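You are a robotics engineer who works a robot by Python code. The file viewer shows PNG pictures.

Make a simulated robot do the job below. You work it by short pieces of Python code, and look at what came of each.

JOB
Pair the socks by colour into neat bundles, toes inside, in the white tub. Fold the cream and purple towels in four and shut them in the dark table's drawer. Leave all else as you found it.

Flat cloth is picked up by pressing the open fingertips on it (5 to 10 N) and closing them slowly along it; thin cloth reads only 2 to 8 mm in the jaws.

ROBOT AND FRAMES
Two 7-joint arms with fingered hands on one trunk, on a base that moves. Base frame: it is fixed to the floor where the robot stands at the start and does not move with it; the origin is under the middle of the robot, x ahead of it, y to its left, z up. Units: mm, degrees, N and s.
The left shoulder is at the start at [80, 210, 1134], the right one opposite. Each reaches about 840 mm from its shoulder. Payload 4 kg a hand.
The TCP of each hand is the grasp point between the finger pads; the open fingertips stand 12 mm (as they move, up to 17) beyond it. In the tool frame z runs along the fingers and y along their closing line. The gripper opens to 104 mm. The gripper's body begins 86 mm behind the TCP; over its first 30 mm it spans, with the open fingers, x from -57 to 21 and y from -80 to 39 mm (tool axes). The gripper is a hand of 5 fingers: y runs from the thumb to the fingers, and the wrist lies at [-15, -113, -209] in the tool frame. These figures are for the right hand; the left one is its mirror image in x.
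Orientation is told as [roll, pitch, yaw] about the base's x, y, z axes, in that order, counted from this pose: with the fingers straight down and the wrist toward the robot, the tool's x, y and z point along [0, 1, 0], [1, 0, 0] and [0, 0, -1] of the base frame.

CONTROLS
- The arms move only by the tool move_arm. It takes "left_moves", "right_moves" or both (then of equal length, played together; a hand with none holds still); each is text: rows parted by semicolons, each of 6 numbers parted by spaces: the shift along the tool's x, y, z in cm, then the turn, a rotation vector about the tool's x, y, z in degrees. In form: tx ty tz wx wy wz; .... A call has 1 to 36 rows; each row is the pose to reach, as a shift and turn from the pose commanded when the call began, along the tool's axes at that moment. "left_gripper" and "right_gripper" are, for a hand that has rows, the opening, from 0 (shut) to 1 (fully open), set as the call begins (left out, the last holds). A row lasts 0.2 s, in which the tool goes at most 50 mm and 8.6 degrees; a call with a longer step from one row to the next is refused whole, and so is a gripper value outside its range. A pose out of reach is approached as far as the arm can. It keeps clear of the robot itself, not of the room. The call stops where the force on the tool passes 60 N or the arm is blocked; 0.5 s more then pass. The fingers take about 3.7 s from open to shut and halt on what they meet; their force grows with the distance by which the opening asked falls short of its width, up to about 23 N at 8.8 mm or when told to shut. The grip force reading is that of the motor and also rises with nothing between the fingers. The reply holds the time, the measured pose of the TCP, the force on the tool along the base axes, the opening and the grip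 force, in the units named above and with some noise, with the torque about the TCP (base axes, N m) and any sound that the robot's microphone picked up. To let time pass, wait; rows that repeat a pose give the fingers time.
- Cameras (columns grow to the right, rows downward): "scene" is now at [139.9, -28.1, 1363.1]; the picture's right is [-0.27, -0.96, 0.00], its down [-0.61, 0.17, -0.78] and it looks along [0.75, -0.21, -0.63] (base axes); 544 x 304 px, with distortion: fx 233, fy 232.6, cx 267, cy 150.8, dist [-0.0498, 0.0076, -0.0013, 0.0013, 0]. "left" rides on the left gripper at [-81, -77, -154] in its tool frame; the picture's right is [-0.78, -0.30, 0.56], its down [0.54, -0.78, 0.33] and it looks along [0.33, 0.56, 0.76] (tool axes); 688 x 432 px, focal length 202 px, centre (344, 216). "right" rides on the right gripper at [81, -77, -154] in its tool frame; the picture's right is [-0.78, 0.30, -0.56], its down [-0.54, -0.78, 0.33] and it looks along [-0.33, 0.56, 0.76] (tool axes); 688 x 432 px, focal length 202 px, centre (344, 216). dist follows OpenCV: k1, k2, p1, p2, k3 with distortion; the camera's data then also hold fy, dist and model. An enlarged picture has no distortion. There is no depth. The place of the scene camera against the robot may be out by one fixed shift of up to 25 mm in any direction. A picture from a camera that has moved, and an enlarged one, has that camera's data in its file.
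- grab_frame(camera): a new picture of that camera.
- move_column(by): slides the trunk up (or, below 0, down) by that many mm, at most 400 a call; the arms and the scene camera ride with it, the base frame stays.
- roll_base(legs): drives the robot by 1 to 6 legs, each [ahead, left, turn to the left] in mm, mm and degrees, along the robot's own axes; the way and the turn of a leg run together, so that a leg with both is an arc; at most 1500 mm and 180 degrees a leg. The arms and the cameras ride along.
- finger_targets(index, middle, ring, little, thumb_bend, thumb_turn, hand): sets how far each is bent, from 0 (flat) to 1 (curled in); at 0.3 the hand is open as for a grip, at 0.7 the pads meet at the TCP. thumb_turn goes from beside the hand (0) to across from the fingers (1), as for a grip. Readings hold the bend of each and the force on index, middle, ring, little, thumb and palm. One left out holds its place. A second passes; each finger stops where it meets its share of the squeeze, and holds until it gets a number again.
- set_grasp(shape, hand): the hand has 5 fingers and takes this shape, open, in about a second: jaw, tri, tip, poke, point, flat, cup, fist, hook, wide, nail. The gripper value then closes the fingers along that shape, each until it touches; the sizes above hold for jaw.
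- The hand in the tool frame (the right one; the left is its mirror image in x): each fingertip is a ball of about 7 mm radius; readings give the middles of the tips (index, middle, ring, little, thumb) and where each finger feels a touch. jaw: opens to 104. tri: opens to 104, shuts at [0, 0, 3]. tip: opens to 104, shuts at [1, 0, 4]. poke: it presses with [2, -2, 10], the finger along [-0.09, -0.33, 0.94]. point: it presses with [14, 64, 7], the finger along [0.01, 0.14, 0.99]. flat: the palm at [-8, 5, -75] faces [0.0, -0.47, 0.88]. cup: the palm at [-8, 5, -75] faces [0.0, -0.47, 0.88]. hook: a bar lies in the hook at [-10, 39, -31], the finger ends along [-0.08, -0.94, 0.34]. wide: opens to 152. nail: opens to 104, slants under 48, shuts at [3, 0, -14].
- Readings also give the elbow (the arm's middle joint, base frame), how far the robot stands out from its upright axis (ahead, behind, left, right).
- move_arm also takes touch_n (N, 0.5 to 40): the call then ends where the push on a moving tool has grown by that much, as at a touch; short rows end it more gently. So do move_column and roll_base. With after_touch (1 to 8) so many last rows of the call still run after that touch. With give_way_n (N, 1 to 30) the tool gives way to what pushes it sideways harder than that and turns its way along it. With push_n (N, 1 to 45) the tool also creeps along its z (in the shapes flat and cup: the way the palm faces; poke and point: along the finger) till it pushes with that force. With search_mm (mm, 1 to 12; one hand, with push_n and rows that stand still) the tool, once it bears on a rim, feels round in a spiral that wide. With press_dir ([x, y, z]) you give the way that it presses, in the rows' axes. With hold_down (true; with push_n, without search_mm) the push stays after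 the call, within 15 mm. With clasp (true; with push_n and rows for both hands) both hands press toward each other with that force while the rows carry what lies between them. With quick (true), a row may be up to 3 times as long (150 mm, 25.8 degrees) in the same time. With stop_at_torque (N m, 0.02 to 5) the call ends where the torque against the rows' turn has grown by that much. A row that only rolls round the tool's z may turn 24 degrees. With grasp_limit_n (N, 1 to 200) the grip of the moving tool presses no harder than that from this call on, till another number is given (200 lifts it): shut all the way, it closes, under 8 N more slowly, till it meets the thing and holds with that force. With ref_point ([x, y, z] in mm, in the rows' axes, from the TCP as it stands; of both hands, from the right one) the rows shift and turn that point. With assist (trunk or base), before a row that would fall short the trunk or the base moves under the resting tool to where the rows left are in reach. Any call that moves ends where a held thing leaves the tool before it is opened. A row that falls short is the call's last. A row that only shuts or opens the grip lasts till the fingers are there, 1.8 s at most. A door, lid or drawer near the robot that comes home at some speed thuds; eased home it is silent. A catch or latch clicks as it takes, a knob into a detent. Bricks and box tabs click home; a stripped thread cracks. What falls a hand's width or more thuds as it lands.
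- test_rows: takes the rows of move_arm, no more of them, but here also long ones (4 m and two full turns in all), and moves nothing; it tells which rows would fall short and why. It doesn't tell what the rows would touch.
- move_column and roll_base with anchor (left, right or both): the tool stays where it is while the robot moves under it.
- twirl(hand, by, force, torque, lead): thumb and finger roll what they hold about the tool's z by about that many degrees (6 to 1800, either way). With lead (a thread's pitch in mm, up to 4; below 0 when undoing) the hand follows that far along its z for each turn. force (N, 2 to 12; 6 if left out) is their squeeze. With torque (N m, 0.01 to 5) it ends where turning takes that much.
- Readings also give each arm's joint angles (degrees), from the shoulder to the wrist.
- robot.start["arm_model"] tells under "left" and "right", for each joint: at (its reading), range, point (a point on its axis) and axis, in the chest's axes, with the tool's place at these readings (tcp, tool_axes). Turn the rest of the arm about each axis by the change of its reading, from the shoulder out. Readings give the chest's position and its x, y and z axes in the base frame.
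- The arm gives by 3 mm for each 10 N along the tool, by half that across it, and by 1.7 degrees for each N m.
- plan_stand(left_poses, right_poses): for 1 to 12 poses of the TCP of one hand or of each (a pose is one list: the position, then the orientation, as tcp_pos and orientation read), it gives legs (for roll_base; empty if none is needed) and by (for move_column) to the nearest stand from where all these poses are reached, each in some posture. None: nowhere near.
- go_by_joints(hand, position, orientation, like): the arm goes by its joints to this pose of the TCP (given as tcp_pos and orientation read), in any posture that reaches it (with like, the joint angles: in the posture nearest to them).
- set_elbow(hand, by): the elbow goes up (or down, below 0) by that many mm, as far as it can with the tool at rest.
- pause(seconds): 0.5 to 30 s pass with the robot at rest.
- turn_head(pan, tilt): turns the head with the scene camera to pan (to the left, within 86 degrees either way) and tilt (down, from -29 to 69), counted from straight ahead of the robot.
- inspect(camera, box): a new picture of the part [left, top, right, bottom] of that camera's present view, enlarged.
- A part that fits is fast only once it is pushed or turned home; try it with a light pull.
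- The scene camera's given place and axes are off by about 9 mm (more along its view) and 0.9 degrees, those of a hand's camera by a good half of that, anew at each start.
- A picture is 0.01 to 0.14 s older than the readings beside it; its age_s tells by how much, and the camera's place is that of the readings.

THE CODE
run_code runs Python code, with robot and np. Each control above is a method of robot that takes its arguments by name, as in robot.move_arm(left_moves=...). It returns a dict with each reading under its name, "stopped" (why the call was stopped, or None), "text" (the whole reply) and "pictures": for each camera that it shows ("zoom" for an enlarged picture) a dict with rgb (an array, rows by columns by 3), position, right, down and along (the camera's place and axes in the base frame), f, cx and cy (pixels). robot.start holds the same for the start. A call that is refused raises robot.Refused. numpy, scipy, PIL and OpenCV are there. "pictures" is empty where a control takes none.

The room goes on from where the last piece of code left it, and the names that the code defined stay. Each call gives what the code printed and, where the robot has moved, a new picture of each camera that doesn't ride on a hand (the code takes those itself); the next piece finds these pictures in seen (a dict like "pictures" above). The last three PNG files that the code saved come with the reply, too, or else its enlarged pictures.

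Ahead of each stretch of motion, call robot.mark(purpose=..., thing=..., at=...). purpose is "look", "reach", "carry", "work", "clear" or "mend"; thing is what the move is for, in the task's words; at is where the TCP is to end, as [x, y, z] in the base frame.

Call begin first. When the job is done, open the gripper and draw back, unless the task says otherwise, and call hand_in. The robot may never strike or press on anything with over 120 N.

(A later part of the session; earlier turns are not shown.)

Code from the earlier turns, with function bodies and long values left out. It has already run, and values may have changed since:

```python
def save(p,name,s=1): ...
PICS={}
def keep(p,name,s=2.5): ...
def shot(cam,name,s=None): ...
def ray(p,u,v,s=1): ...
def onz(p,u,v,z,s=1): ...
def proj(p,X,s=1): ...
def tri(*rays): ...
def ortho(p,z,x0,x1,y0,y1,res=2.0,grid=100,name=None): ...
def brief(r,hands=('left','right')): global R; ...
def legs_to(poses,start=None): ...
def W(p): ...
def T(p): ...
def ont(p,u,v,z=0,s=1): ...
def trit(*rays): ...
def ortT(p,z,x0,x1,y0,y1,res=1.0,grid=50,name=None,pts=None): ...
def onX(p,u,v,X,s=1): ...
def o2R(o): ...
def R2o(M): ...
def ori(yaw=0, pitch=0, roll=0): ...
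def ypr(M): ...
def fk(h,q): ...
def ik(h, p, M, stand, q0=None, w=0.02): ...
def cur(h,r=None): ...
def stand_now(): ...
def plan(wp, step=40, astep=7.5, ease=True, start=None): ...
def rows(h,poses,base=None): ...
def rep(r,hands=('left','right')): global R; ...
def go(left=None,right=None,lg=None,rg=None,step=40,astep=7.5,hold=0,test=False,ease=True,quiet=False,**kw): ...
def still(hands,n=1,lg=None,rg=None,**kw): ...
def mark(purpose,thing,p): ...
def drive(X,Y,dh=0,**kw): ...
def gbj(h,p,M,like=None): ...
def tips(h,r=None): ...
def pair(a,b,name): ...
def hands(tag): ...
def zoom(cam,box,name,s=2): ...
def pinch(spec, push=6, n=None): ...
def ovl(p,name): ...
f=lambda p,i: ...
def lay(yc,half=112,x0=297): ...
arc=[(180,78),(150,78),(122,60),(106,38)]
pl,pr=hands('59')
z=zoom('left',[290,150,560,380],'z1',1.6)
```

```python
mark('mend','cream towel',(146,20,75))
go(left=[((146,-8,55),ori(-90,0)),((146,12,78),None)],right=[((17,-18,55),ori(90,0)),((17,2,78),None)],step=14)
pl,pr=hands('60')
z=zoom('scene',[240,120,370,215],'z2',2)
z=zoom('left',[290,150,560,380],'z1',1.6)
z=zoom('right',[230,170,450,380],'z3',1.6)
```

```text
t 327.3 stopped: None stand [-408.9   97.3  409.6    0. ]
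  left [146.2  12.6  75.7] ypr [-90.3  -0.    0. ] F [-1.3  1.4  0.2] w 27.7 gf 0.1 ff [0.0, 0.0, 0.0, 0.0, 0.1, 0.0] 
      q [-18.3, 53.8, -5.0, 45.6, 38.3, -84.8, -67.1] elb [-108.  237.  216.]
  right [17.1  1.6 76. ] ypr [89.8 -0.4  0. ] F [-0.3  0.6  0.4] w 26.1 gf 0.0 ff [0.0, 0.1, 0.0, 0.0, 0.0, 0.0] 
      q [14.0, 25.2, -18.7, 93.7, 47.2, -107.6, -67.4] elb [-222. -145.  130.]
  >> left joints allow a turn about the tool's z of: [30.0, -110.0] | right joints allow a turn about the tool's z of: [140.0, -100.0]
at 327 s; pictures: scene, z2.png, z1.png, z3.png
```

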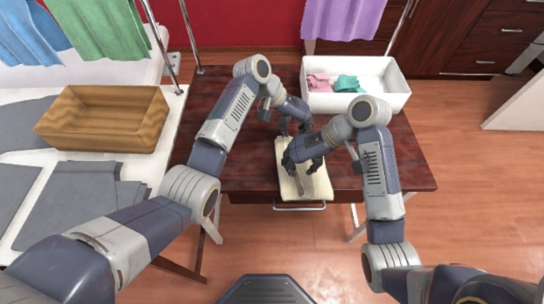

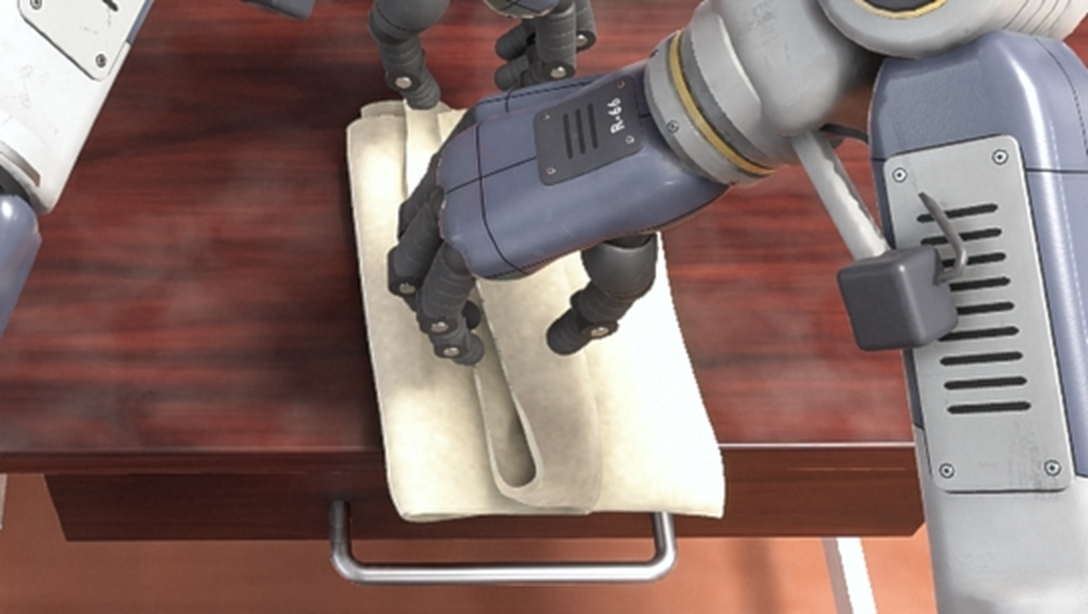

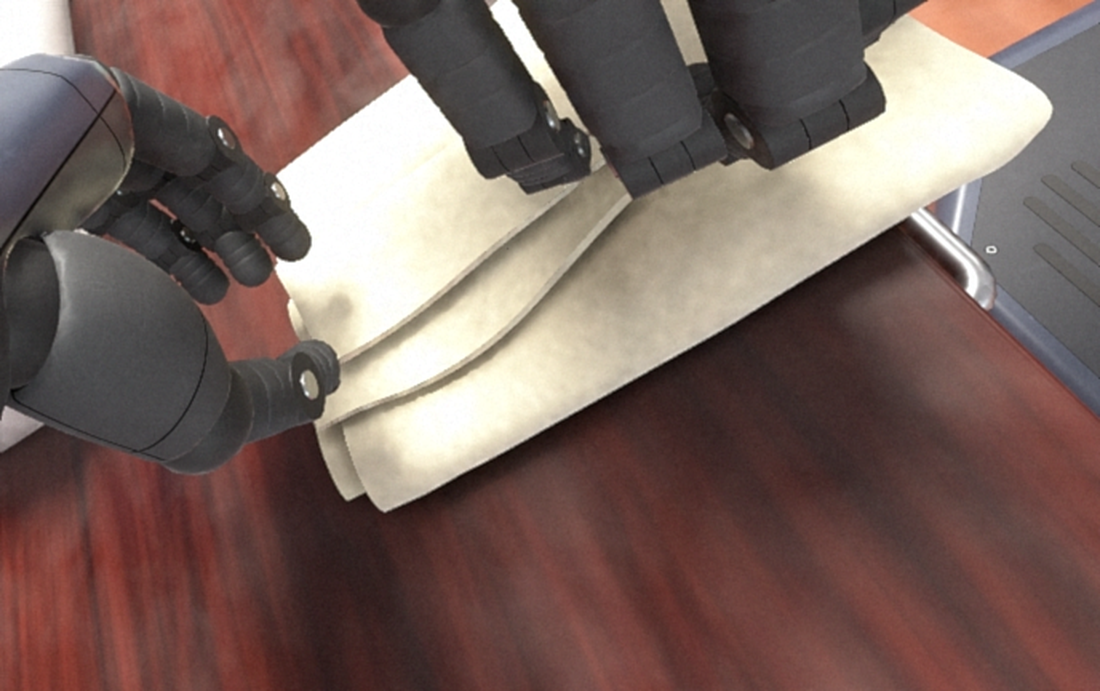

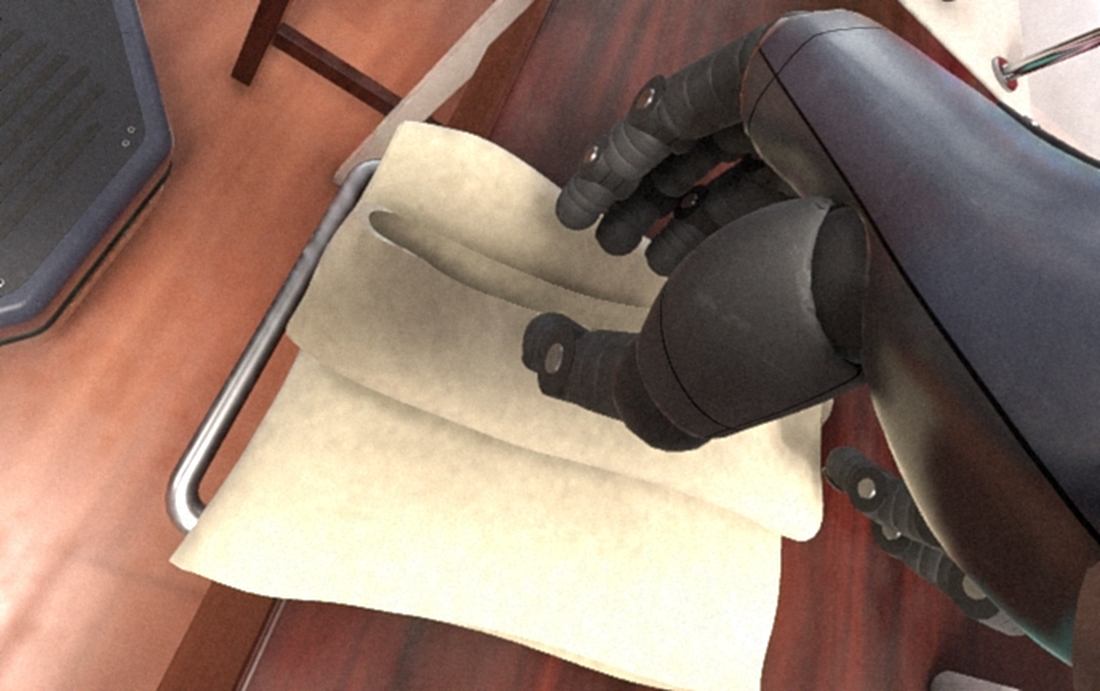

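```python
a,b,c=PICS['z2'],PICS['z1'],PICS['z3']
print('near corner',trit(ray(a,515,497,2),ray(c,372,214,1.6)))
print('apex near',trit(ray(a,598,505,2),ray(c,287,335,1.6)))
print('fold near',trit(ray(a,403,517,2),ray(c,403,123,1.6),ray(b,1052,110,1.6)))
print('edge near corner',trit(ray(a,722,517,2),ray(c,172,562,1.6)))
print('far lower corner',trit(ray(a,405,103,2),ray(b,330,425,1.6)))
print('far fold',trit(ray(a,348,127,2),ray(b,385,511,1.6)))
# edge curves: intersect left-camera rays with the scene's view of the same edge
def curve(pa,ptsa,sa,pb,ptsb,sb):
    out=[]
    B=np.vstack([np.linspace(ptsb[i],ptsb[i+1],30) for i in range(len(ptsb)-1)])
    for u,v in ptsa:
        best=min((trit(ray(pa,u,v,sa),ray(pb,x,y,sb)) for x,y in B),key=lambda t:t[1][0]); out.append((best[0].round(0),best[1][0]))
    return out
print('lower layer',curve(a,[(480,400),(487,440),(493,470)],2,c,[(385,212),(450,237),(520,268),(590,293),(645,305)],1.6))
print('upper layer',curve(a,[(505,380),(520,415),(533,450)],2,c,[(375,232),(420,258),(480,290),(540,308),(600,318)],1.6))
print('far lower layer',curve(a,[(405,130),(405,160),(408,190)],2,b,[(330,425),(400,397),(470,362),(540,298),(590,245),(632,200)],1.6))
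```

```text
near corner (array([-30.3,   6.8,  30.9]), [0.4, 0.4])
apex near (array([-30.5, -31.6,  17.2]), [2.3, 2.3])
fold near (array([-35.7,  48. ,  22.8]), [5.2, 2.8, 3.7])
edge near corner (array([-23.7, -92.4, -10.4]), [2.3, 2.3])
far lower corner (array([155.5,  44.5,  64.3]), [2.8, 2.8])
far fold (array([164. ,  69.1,  33.8]), [3.5, 3.5])
lower layer [(array([16., 18., 27.]), 0.1), (array([-2., 16., 26.]), 0.0), (array([-16.,  14.,  25.]), 0.2)]
upper layer [(array([25.,  6., 29.]), 0.1), (array([ 6.,  2., 33.]), 0.1), (array([-13.,  -1.,  40.]), 0.1)]
far lower layer [(array([125.,  49.,  80.]), 0.0), (array([106.,  50.,  83.]), 0.0), (array([ 63.,  52., 120.]), 0.9)]
at 327 s; pictures: none, as the robot has not moved
```

```python
mark('mend','cream towel',(-12,-8,40))
go(left=[((132,50,68),ori(-90,0)),((125,57,55),None),((125,57,31),None)],right=[((2,-4,78),ori(90,-8)),((-12,-7,64),ori(90,-15)),((-12,-7,40),None)],lg=0.0,rg=0.7,step=9)
still(['left'],n=4,push_n=4,hold_down=True)
print(tips('right'))
z=zoom('right',[230,170,450,380],'z3',1.6)
mark('mend','cream towel',(-12,-80,45))
go(right=[((-12,-45,40),ori(90,-15)),((-12,-80,45),None)],step=10)
pl,pr=hands('61')
z=zoom('right',[200,170,460,420],'z1',1.6)
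z=zoom('scene',[240,120,370,215],'z2',2)
```

```text
t 330.3 stopped: None stand [-409.2   97.6  409.6    0. ]
  left [125.5  57.   30.6] ypr [-89.8  -0.    0.1] F [ 0.8 -0.1  0.5] w 0.0 gf 23.1 ff [0.1, 0.1, 0.0, 0.1, 0.0, 0.0] 
      q [-14.1, 43.9, -4.7, 53.7, 38.3, -85.4, -71.0] elb [-138.  262.  179.]
  right [-12.2  -7.7  40.7] ypr [ 90.2 -15.    0.4] F [ 0.5 -0.3  2.1] w 72.5 gf 0.2 ff [0.0, 0.1, 0.0, 0.1, 0.0, 0.0] 
      q [12.5, 20.4, -26.1, 97.8, 32.2, -108.6, -65.0] elb [-243. -140.  122.]
  >> left joints allow a turn about the tool's z of: [40.0, -110.0] | right joints allow a turn about the tool's z of: [140.0, -100.0]
t 331.9 stopped: None stand [-409.1   97.5  409.6    0. ]
  left [125.2  56.2  27.2] ypr [-89.8  -0.    0.1] F [ 0.8 -0.4  2.7] w 0.0 gf 23.3 ff [0.0, 0.0, 0.0, 0.1, 0.1, 0.0] 
      q [-14.2, 43.8, -4.7, 53.3, 38.3, -84.9, -71.2] elb [-139.  262.  179.]
  >> left joints allow a turn about the tool's z of: [40.0, -110.0]
[[-18.7  33.3  26.1]
 [ -1.7  33.8  25.6]
 [ 14.4  34.3  29.2]
 [ 31.   39.1  40.7]
 [-12.1 -51.8  49.5]]
t 335.2 stopped: None stand [-409.2   97.3  409.6    0. ]
  right [-12.1 -79.6  44.5] ypr [ 90.  -14.9  -0.2] F [-0.2 -0.2 -0.6] w 72.5 gf 0.1 ff [0.1, 0.0, 0.1, 0.1, 0.0, 0.1] 
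      q [22.0, 19.5, -22.2, 99.3, 32.4, -114.0, -76.7] elb [-253. -150.  120.]
  >> right joints allow a turn about the tool's z of: [150.0, -150.0]
at 338 s; pictures: scene, h61.png, z1.png, z2.png
```

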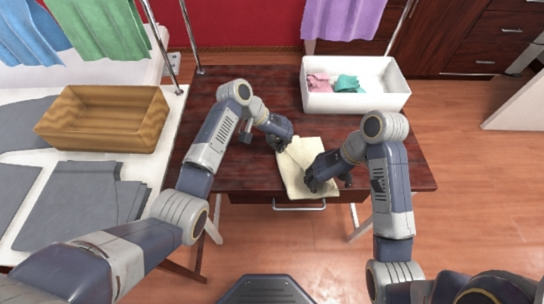

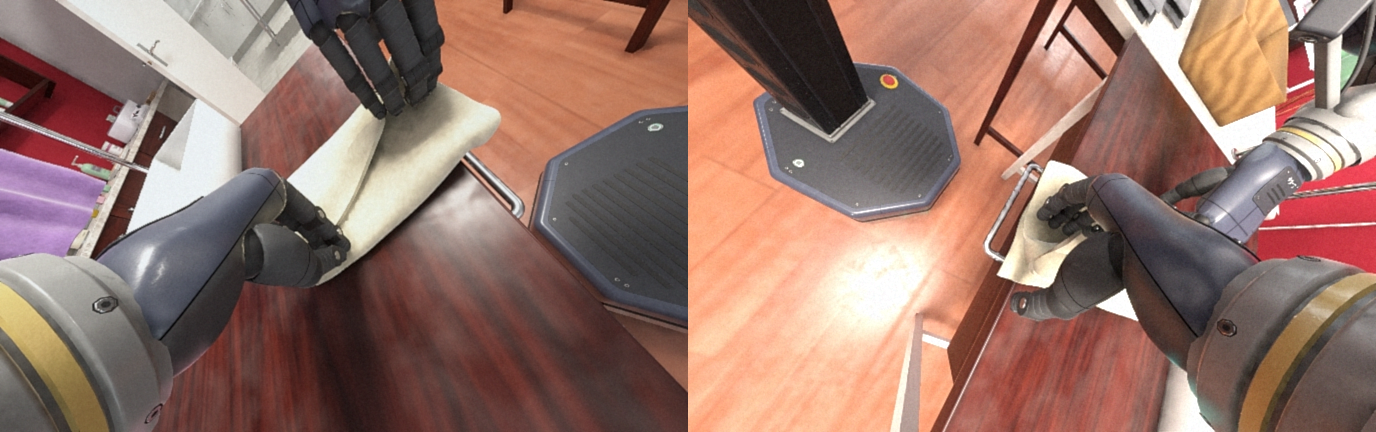

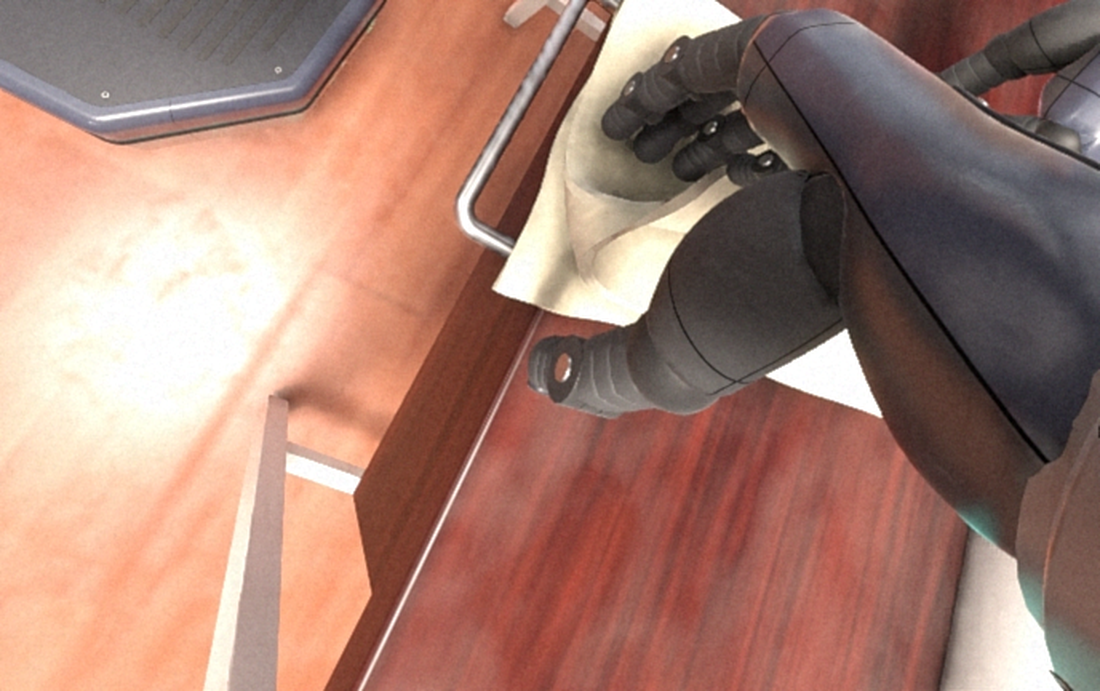

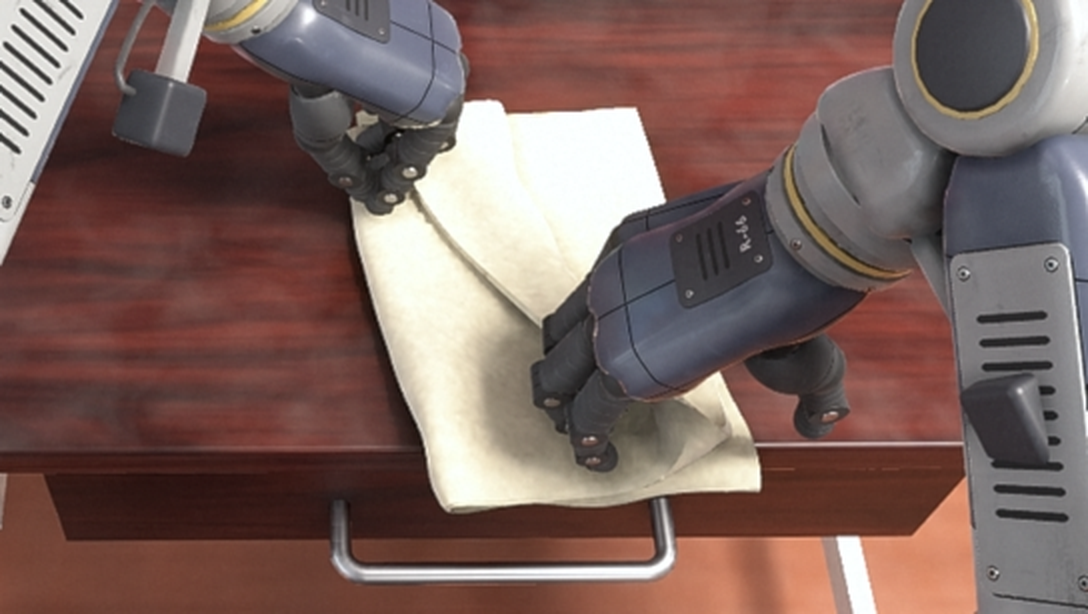

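```python
rep(R,['left','right'])
p=shot('scene','s_a')
pl,pr=hands('a')
import inspect as _i
```

```text
t 335.2 stopped: None stand [-409.2   97.3  409.6    0. ]
  left [125.2  56.6  26.3] ypr [-89.8  -0.    0.1] F [ 1.  -0.8  3.6] w 0.0 gf 23.2 ff [0.0, 0.1, 0.1, 0.0, 0.1, 0.0] 
      q [-14.1, 43.7, -4.7, 53.3, 38.3, -84.8, -71.4] elb [-139.  262.  178.]
  right [-12.1 -79.6  44.5] ypr [ 90.  -14.9  -0.2] F [-0.2 -0.2 -0.6] w 72.5 gf 0.1 ff [0.1, 0.0, 0.1, 0.1, 0.0, 0.1] 
      q [22.0, 19.5, -22.2, 99.3, 32.4, -114.0, -76.7] elb [-253. -150.  120.]
  >> right joints allow a turn about the tool's z of: [150.0, -150.0]
at 342 s; pictures: s_a.png, ha.png
```

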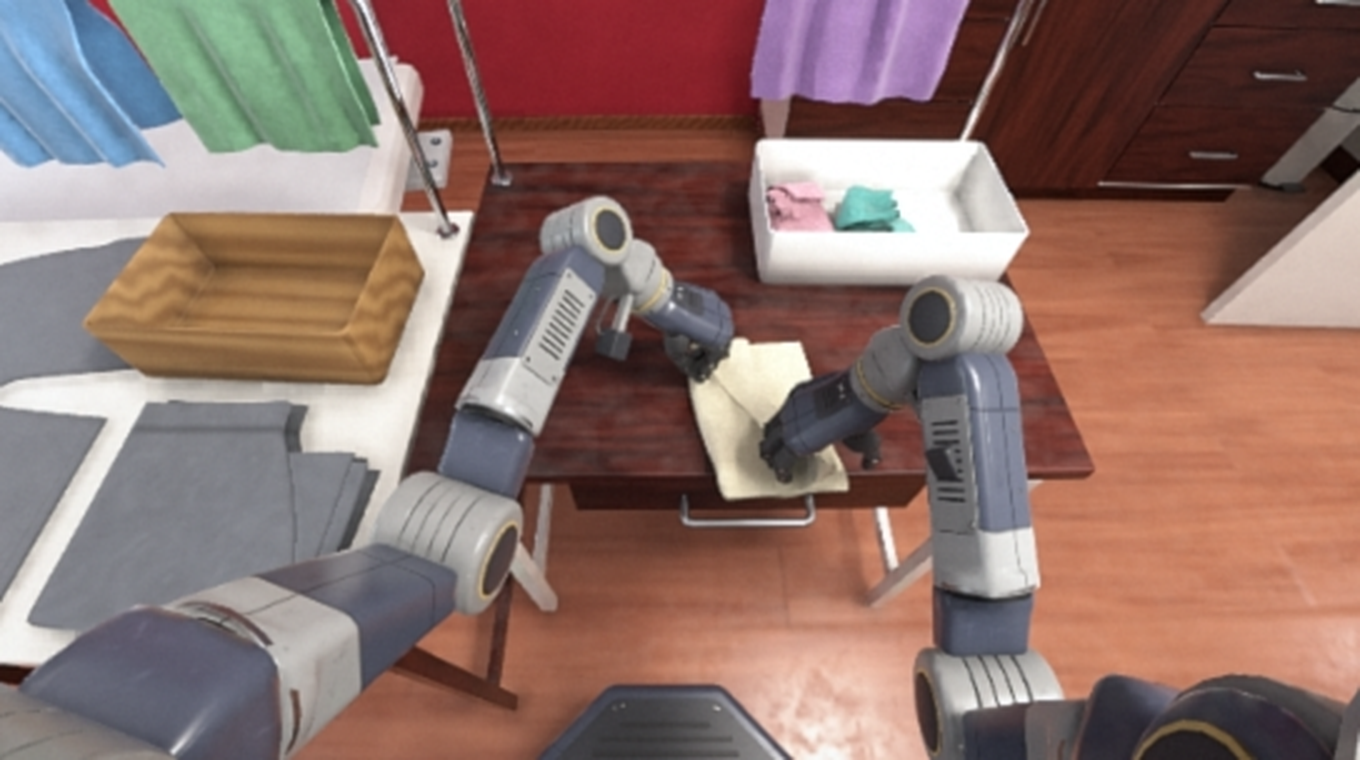

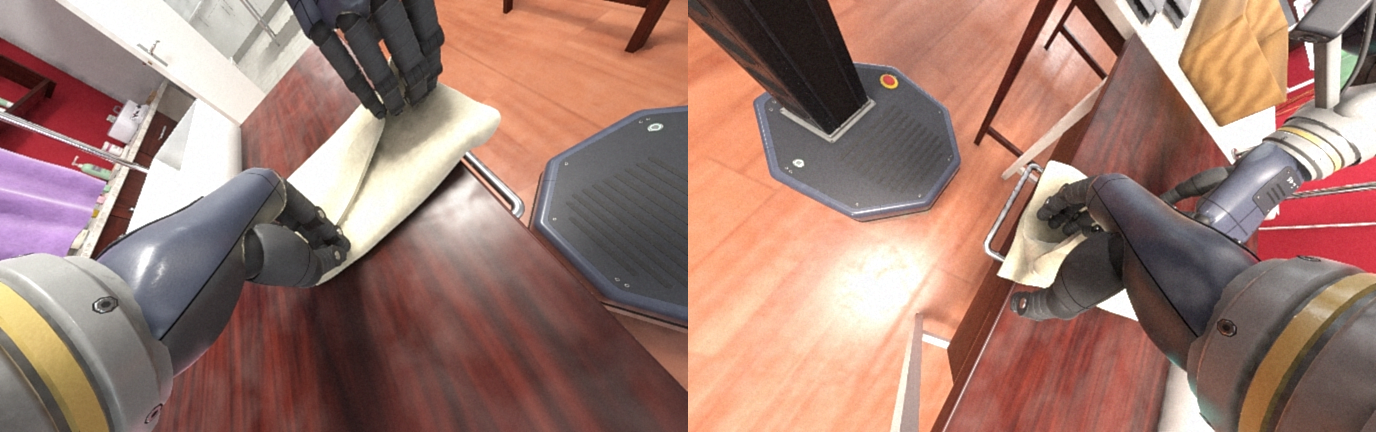

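```python
z=zoom('scene',[255,115,365,210],'z1.png',1)
print(z['rgb'].shape)
ortT(z,20,-60,230,-150,110,res=0.35,grid=25,name='o1.png',pts=list(tips('left'))+list(tips('right')))
z2=zoom('left',[250,60,520,300],'z2.png',1)
print(tips('left').round(),tips('right').round())
```

```text
(307, 544, 3)
[[120.  55.  22.]
 [136.  57.  22.]
 [152.  57.  26.]
 [168.  55.  38.]
 [126.  59.  25.]] [[ -17.  -38.   29.]
 [  -2.  -40.   30.]
 [  16.  -37.   32.]
 [  31.  -33.   45.]
 [ -12. -124.   53.]]
at 345 s; pictures: z1.png.png, o1.png, z2.png.png
```

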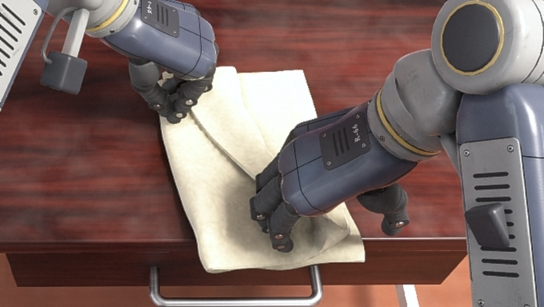

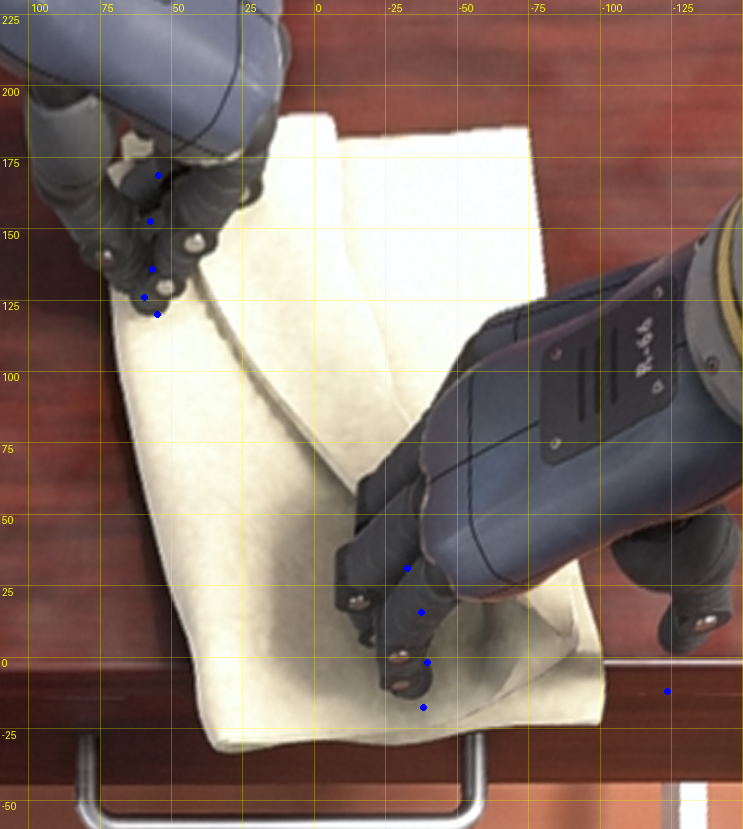

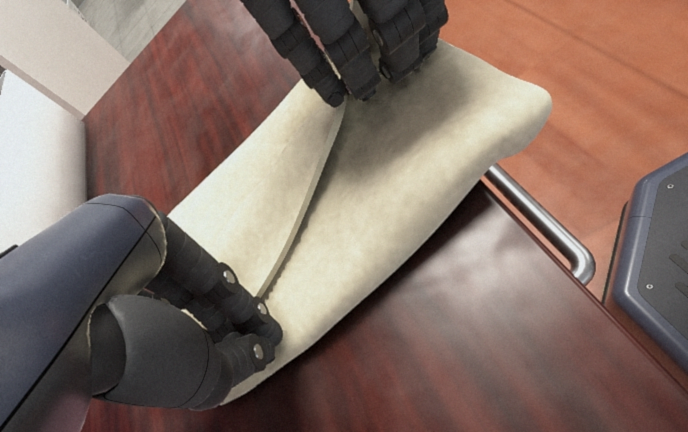

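```python
mark('work','cream towel',(122,0,78))
go(left=[((125,50,55),ori(-90,4,0)),((122,0,78),ori(-90,15,0))],lg=0.9,step=12)
z=zoom('scene',[255,115,365,210],'z1',1)
ortT(z,20,-60,230,-150,110,res=0.35,grid=25,name='o1.png',pts=list(tips('left'))+list(tips('right')))
pl,pr=hands('b')
print(tips('left').round(),tips('right').round())
```

```text
t 348.7 stopped: None stand [-409.1   97.2  409.6    0. ]
  left [121.8   0.1  76.4] ypr [-90.3  15.2  -0.1] F [-0.4 -0.1 -0.9] w 95.9 gf 0.0 ff [0.0, 0.0, 0.0, 0.0, 0.0, 0.0] 
      q [-17.4, 44.3, 0.7, 54.7, 49.4, -82.9, -72.5] elb [-141.  249.  180.]
  >> left joints allow a turn about the tool's z of: [50.0, -190.0]
[[115. -52.  87.]
 [132. -53.  87.]
 [150. -52.  90.]
 [165. -47. 106.]
 [122.  52.  59.]] [[ -18.  -39.   29.]
 [  -2.  -40.   30.]
 [  16.  -38.   32.]
 [  31.  -33.   45.]
 [ -12. -124.   53.]]
at 349 s; pictures: scene, z1.png, o1.png, hb.png
```

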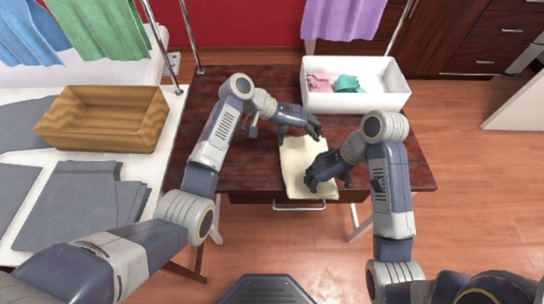

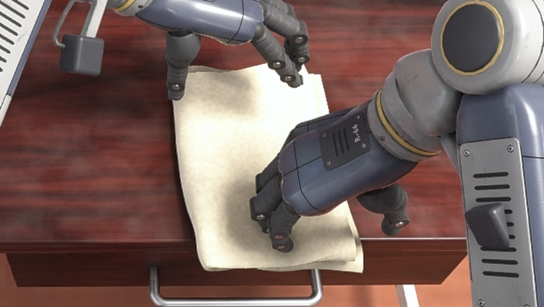

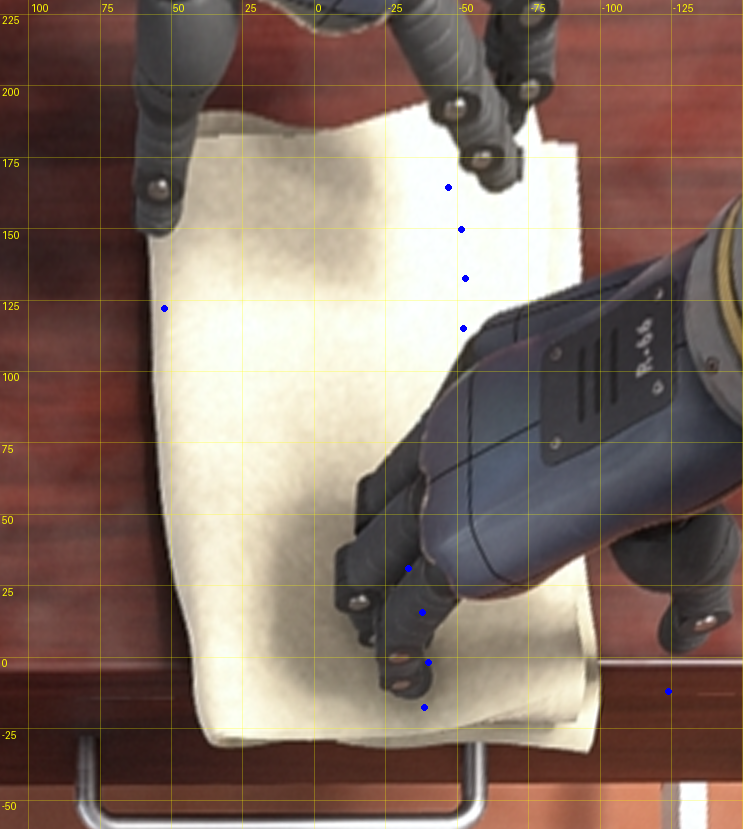

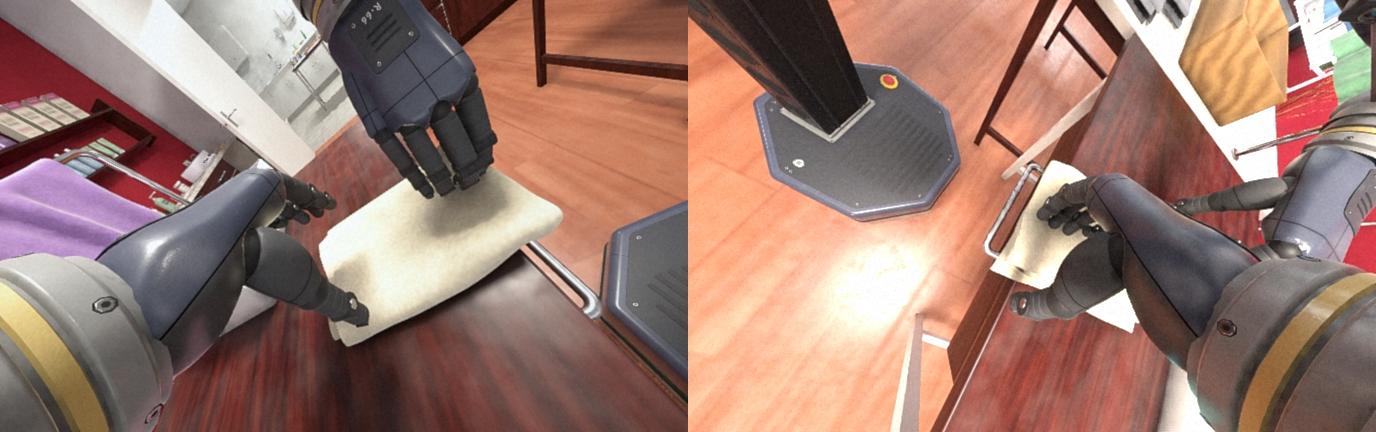

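```python
Lw=[((125,20,110),ori(-82,12,0)),((200,110,200),ori(-40,5,-4)),((320,143,265),ori(0,0,-8))]
Rw=[((-12,-85,80),ori(85,-12,0)),((130,-90,190),ori(42,-4,4)),((320,-69,265),ori(0,0,8))]
pl_=go(left=Lw,right=Rw,test=True)
print(R['stands_out'] if 'stands_out' in R else [k for k in R.keys()])
```

```text
15 rows: every row is in reach
left fingertips at the last pose, as now bent (base frame): [[728.0, -209.0, 1061.0], [729.0, -226.0, 1058.0], [731.0, -244.0, 1060.0], [733.0, -261.0, 1075.0], [837.0, -207.0, 1061.0]]
right fingertips at the last pose, as now bent (base frame): [[722.0, -10.0, 1059.0], [722.0, 7.0, 1057.0], [719.0, 24.0, 1058.0], [717.0, 41.0, 1070.0], [810.0, 3.0, 1060.0]]
['stopped', 'text', 'time', 'left_tcp_pos', 'left_orientation', 'left_force', 'left_wrist_torque', 'left_gripper_width', 'left_finger_force', 'left_shape', 'left_bend', 'left_finger forces', 'left_fingertips', 'left_joint angles', 'left_elbow', 'right_tcp_pos', 'right_orientation', 'right_force', 'right_wrist_torque', 'right_gripper_width', 'right_finger_force', 'right_shape', 'right_bend', 'right_finger forces', 'right_fingertips', 'right_joint angles', 'right_elbow', "left joints allow a turn about the tool's z of", 'trunk travel left (down, up)', 'robot x, y, heading', 'stands out', 'chest position', 'chest axes', 'head pan, tilt', 'stops so far', 'pictures']
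at 349 s; pictures: scene
```

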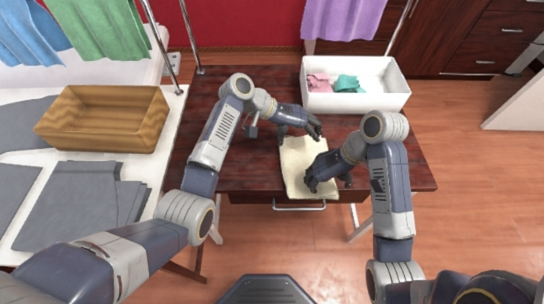

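```python
mark('clear','cream towel',(320,143,265))
go(left=Lw,right=Rw,lg=0.62,rg=0.62)
p=shot('scene','s_b')
z=zoom('scene',[255,125,365,210],'z1',2)
ortT(z,15,-60,230,-150,110,res=0.35,grid=25,name='o1.png')
print(R['stands out'],R['trunk travel left (down, up)'])
```

```text
t 352.2 stopped: None stand [-407.8   97.4  409.6    0. ]
  left [319.5 144.1 264.8] ypr [ 0.  -0.3 -7.8] F [-3.1 -0.1 -2.2] w 64.0 gf 0.2 ff [0.0, 0.0, 0.0, 0.0, 0.0, 0.0] 
      q [-13.0, 76.6, 1.1, 39.4, -2.4, -78.6, 14.7] elb [-47. 243. 320.]
  right [320.8 -67.9 264.3] ypr [ 0.  -0.3  7.7] F [ 0.3 -0.4  0. ] w 64.7 gf 0.0 ff [0.1, 0.0, 0.1, 0.1, 0.1, 0.0] 
      q [9.8, 76.4, -27.1, 44.7, 29.0, -78.9, 13.6] elb [ -45. -170.  321.]
  >> left joints allow a turn about the tool's z of: [50.0, -40.0] | right joints allow a turn about the tool's z of: [60.0, -50.0]
[800.0, 270.0, 290.0, 330.0] [-583.0, 257.0]
at 352 s; pictures: scene, s_b.png, z1.png, o1.png
```

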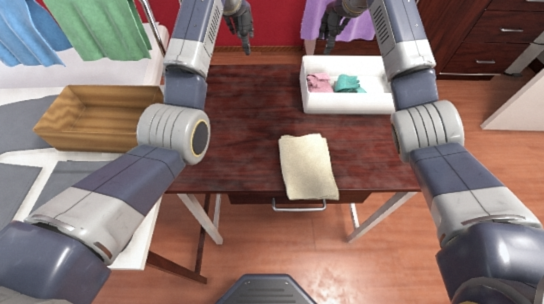

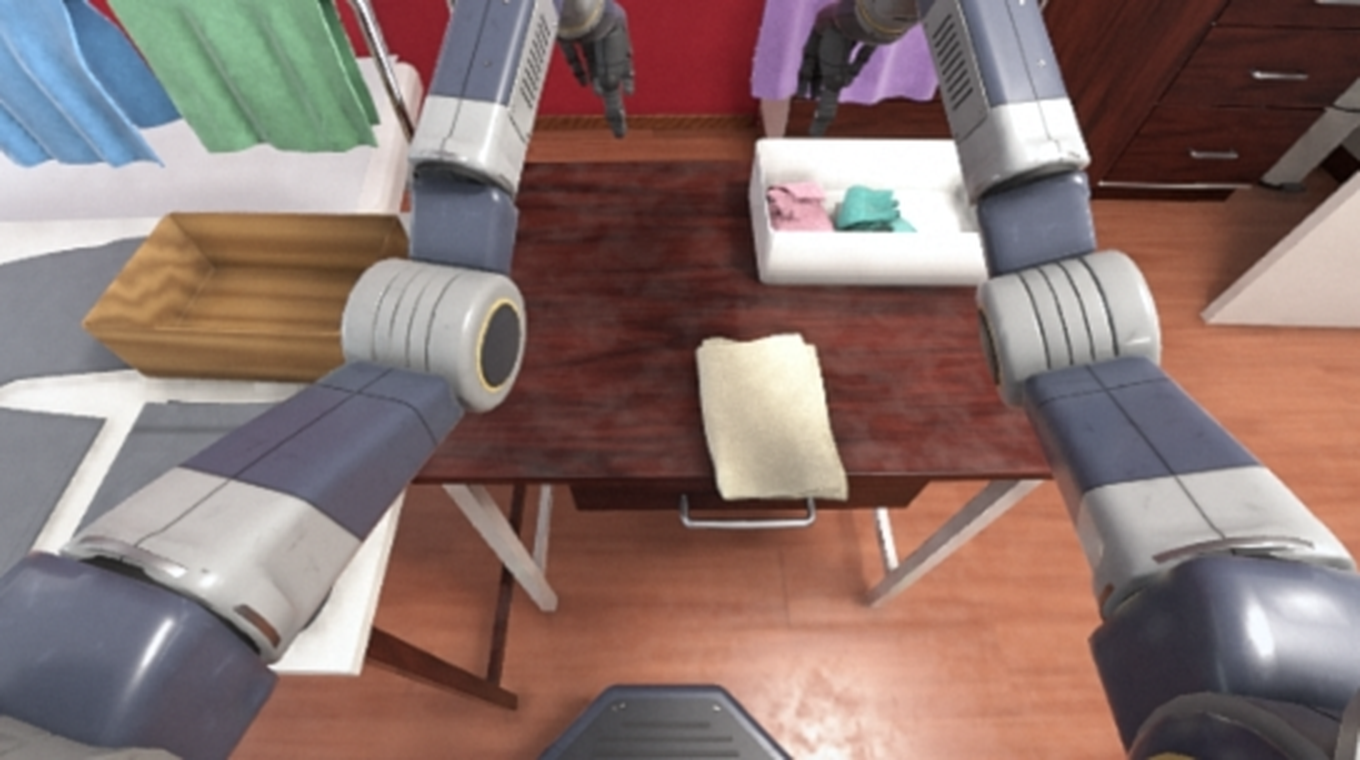

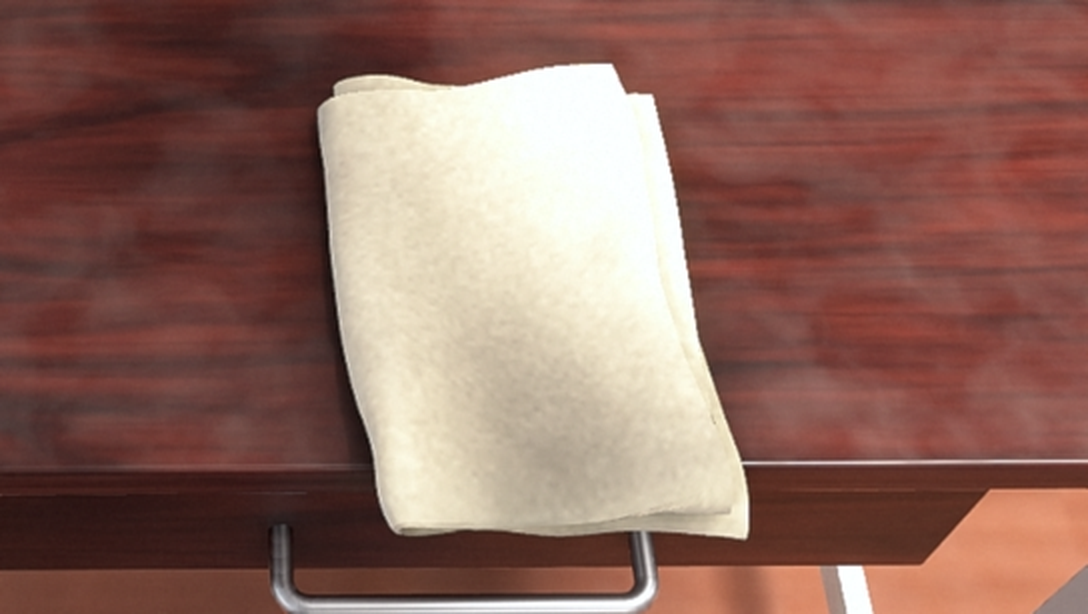

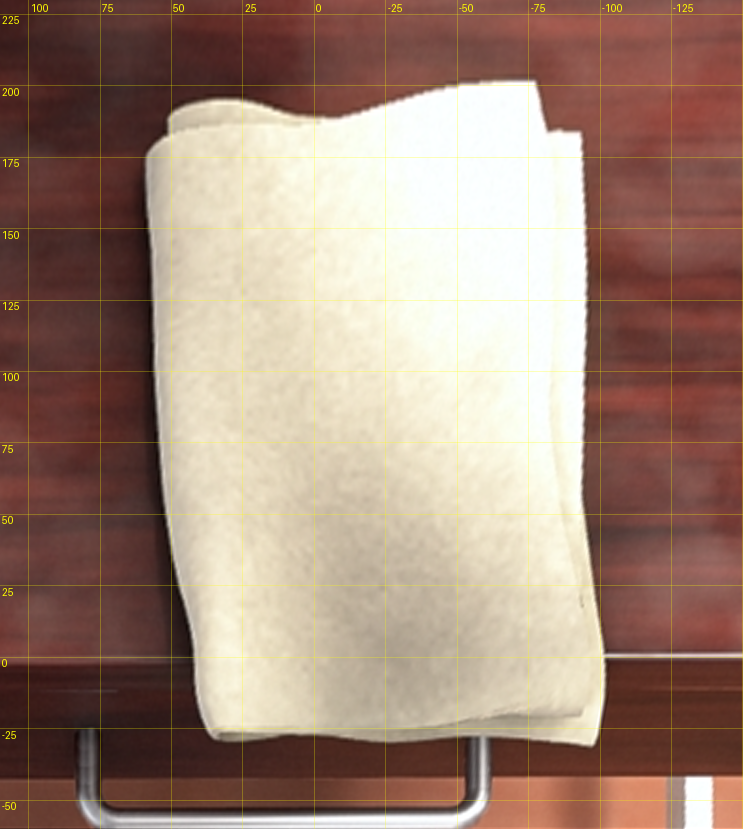

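```python
for nm,(u,v),zz in [('legL',(553,608),-799),('legR',(873,605),-799),('legL2',(540,570),-799),('legR2',(890,572),-799),('trestle',(514,705),-799),('base fl',(605,688),-600),('base fr',(725,688),-600),('base l',(545,758),-600),('base r',(790,758),-600),('white corner',(360,673),0)]:
    print(nm,np.round(ont(p,u,v,zz,2.5)))
z=zoom('scene',[298,58,378,103],'z1',2)
print([l for l in R['text'].split('\n') if 'stand' in l])
print(robot.start['text'][:1500])
```

```text
legL [  47.  366. -799.]
legR [  51. -382. -799.]
legL2 [ 136.  407. -799.]
legR2 [ 128. -438. -799.]
trestle [-157.  430. -799.]
base fl [-145.  216. -600.]
base fr [-145.   -8. -600.]
base l [-259.  316. -600.]
base r [-259. -117. -600.]
white corner [-204.  394.    0.]
['stands out: [800.0, 270.0, 290.0, 330.0]']
time: 0.0
left_tcp_pos: [384.3, 185.2, 907.1]
left_orientation: [-0.1, 0.0, 0.0]
left_force: [0.0, 0.0, 0.0]
left_wrist_torque: [0.0, 0.0, 0.0]
left_gripper_width: 103.7
left_finger_force: 0.1
left_shape: jaw
left_bend: [0.3, 0.3, 0.3, 0.3, 0.3, 0.97]
left_finger forces: [0.1, 0.0, 0.1, 0.0, 0.0, 0.0]
left_fingertips: [[-6.2, 57.9, 2.9], [11.3, 59.1, 3.7], [27.5, 59.7, -0.3], [43.0, 57.6, -19.2], [-0.1, -58.8, 1.8]]
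left_joint angles: [-69.6, 55.4, 80.3, 135.0, -39.1, -96.5, -46.9]
left_elbow: [147.0, -27.0, 960.0]
right_tcp_pos: [442.3, -214.4, 869.6]
right_orientation: [0.0, -0.1, 0.0]
right_force: [0.0, 0.0, 0.0]
right_wrist_torque: [0.0, 0.0, 0.0]
right_gripper_width: 103.7
right_finger_force: 0.0
right_shape: jaw
right_bend: [0.3, 0.3, 0.3, 0.3, 0.3, 0.97]
right_finger forces: [0.1, 0.0, 0.0, 0.1, 0.1, 0.0]
right_fingertips: [[5.9, 57.7, 2.9], [-10.7, 59.1, 4.5], [-28.1, 59.7, 0.6], [-42.8, 56.8, -18.9], [0.2, -59.0, 1.6]]
right_joint angles: [0.5, 16.5, 4.9, 121.9, 2.1, -101.4, -4.6]
right_elbow: [146.0, -209.0, 840.0]
trunk travel left (down, up): [-509.0, 331.0]
robot x, y, heading: [0.1, -3.5, -0.1]
stands out: [520.0, 270.0, 300.0, 280.0]
chest position: [-0.8, 2.4, 1133.9]
chest axes: [[1.0, 0.0, 0.0008], [0.0, 1.0, -0.0021], [-0.0008, 0.0021, 1.0]]
head pan, tilt: [-15.6, 39.0]
at 352 s; pictures: z1.png
```

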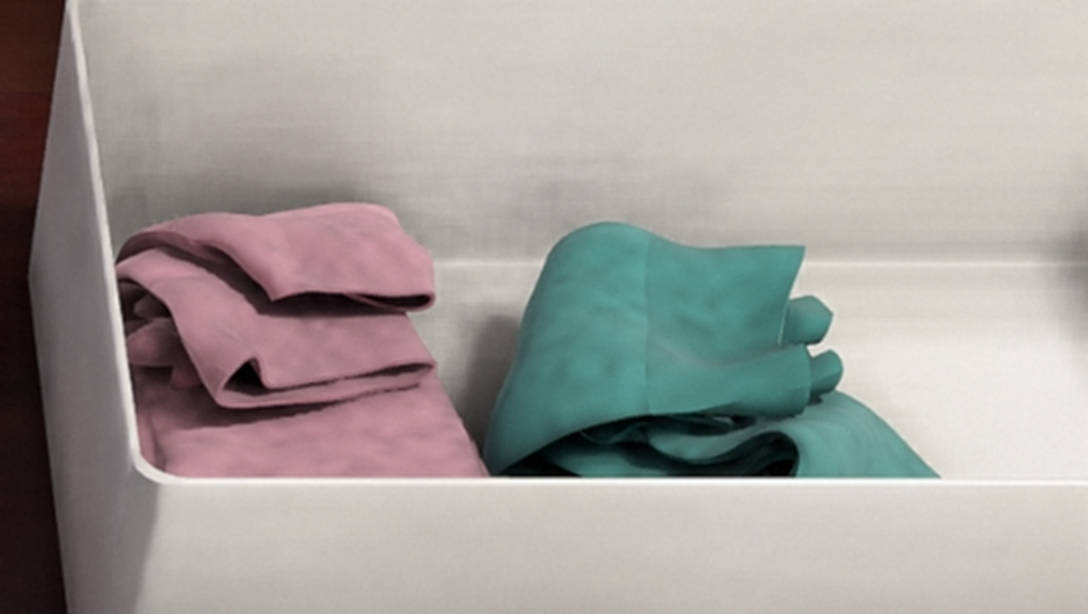

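```python
mark('reach','purple towel',(529,-64,415))
r=robot.move_column(by=150); rep(r)
drive(-200,-110)
rep(R,['left','right'])
p=shot('scene','s_c')
pl,pr=hands('c')
```

```text
t 354.7 stopped: None stand [-407.8   97.2  559.4    0. ]
  left [319.4 144.2 413.8] ypr [-0.1 -0.2 -7.8] F [-0.  -0.5  0.6] w 64.0 gf 0.0 ff [0.1, 0.1, 0.0, 0.1, 0.1, 0.1] 
      q [-13.1, 76.4, 1.5, 39.6, -2.7, -78.6, 14.5] elb [-47. 242. 469.]
  right [321.1 -68.5 413. ] ypr [ 0.  -0.3  7.7] F [ 0.9 -0.9 -0.4] w 64.7 gf 0.1 ff [0.0, 0.0, 0.0, 0.0, 0.0, 0.0] 
      q [9.9, 76.3, -27.2, 44.7, 29.0, -78.7, 13.6] elb [ -45. -170.  471.]
t 357.3 stopped: None stand [-197.  -108.5  558.7   -0.3]
  left [527.1 -68.  412.6] ypr [-0.5 -0.4 -7.7] F [ 0.5 -0.5 -1.8] w 64.0 gf 0.1 ff [0.0, 0.0, 0.0, 0.0, 0.0, 0.0] 
      q [-13.2, 76.1, 1.4, 40.9, -2.7, -79.4, 14.6] elb [156.  33. 468.]
  right [ 526.5 -279.9  411.5] ypr [-0.4 -0.4  7.7] F [ 1.  -0.7  0.9] w 64.7 gf 0.1 ff [0.0, 0.1, 0.0, 0.0, 0.0, 0.1] 
      q [10.2, 76.0, -27.2, 46.2, 29.0, -79.5, 13.9] elb [ 154. -380.  469.]
t 357.3 stopped: None stand [-197.  -108.5  558.7   -0.3]
  left [527.1 -68.  412.6] ypr [-0.5 -0.4 -7.7] F [ 0.5 -0.5 -1.8] w 64.0 gf 0.1 ff [0.0, 0.0, 0.0, 0.0, 0.0, 0.0] 
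      q [-13.2, 76.1, 1.4, 40.9, -2.7, -79.4, 14.6] elb [156.  33. 468.]
  right [ 526.5 -279.9  411.5] ypr [-0.4 -0.4  7.7] F [ 1.  -0.7  0.9] w 64.7 gf 0.1 ff [0.0, 0.1, 0.0, 0.0, 0.0, 0.1] 
      q [10.2, 76.0, -27.2, 46.2, 29.0, -79.5, 13.9] elb [ 154. -380.  469.]
at 357 s; pictures: scene, s_c.png, hc.png
```

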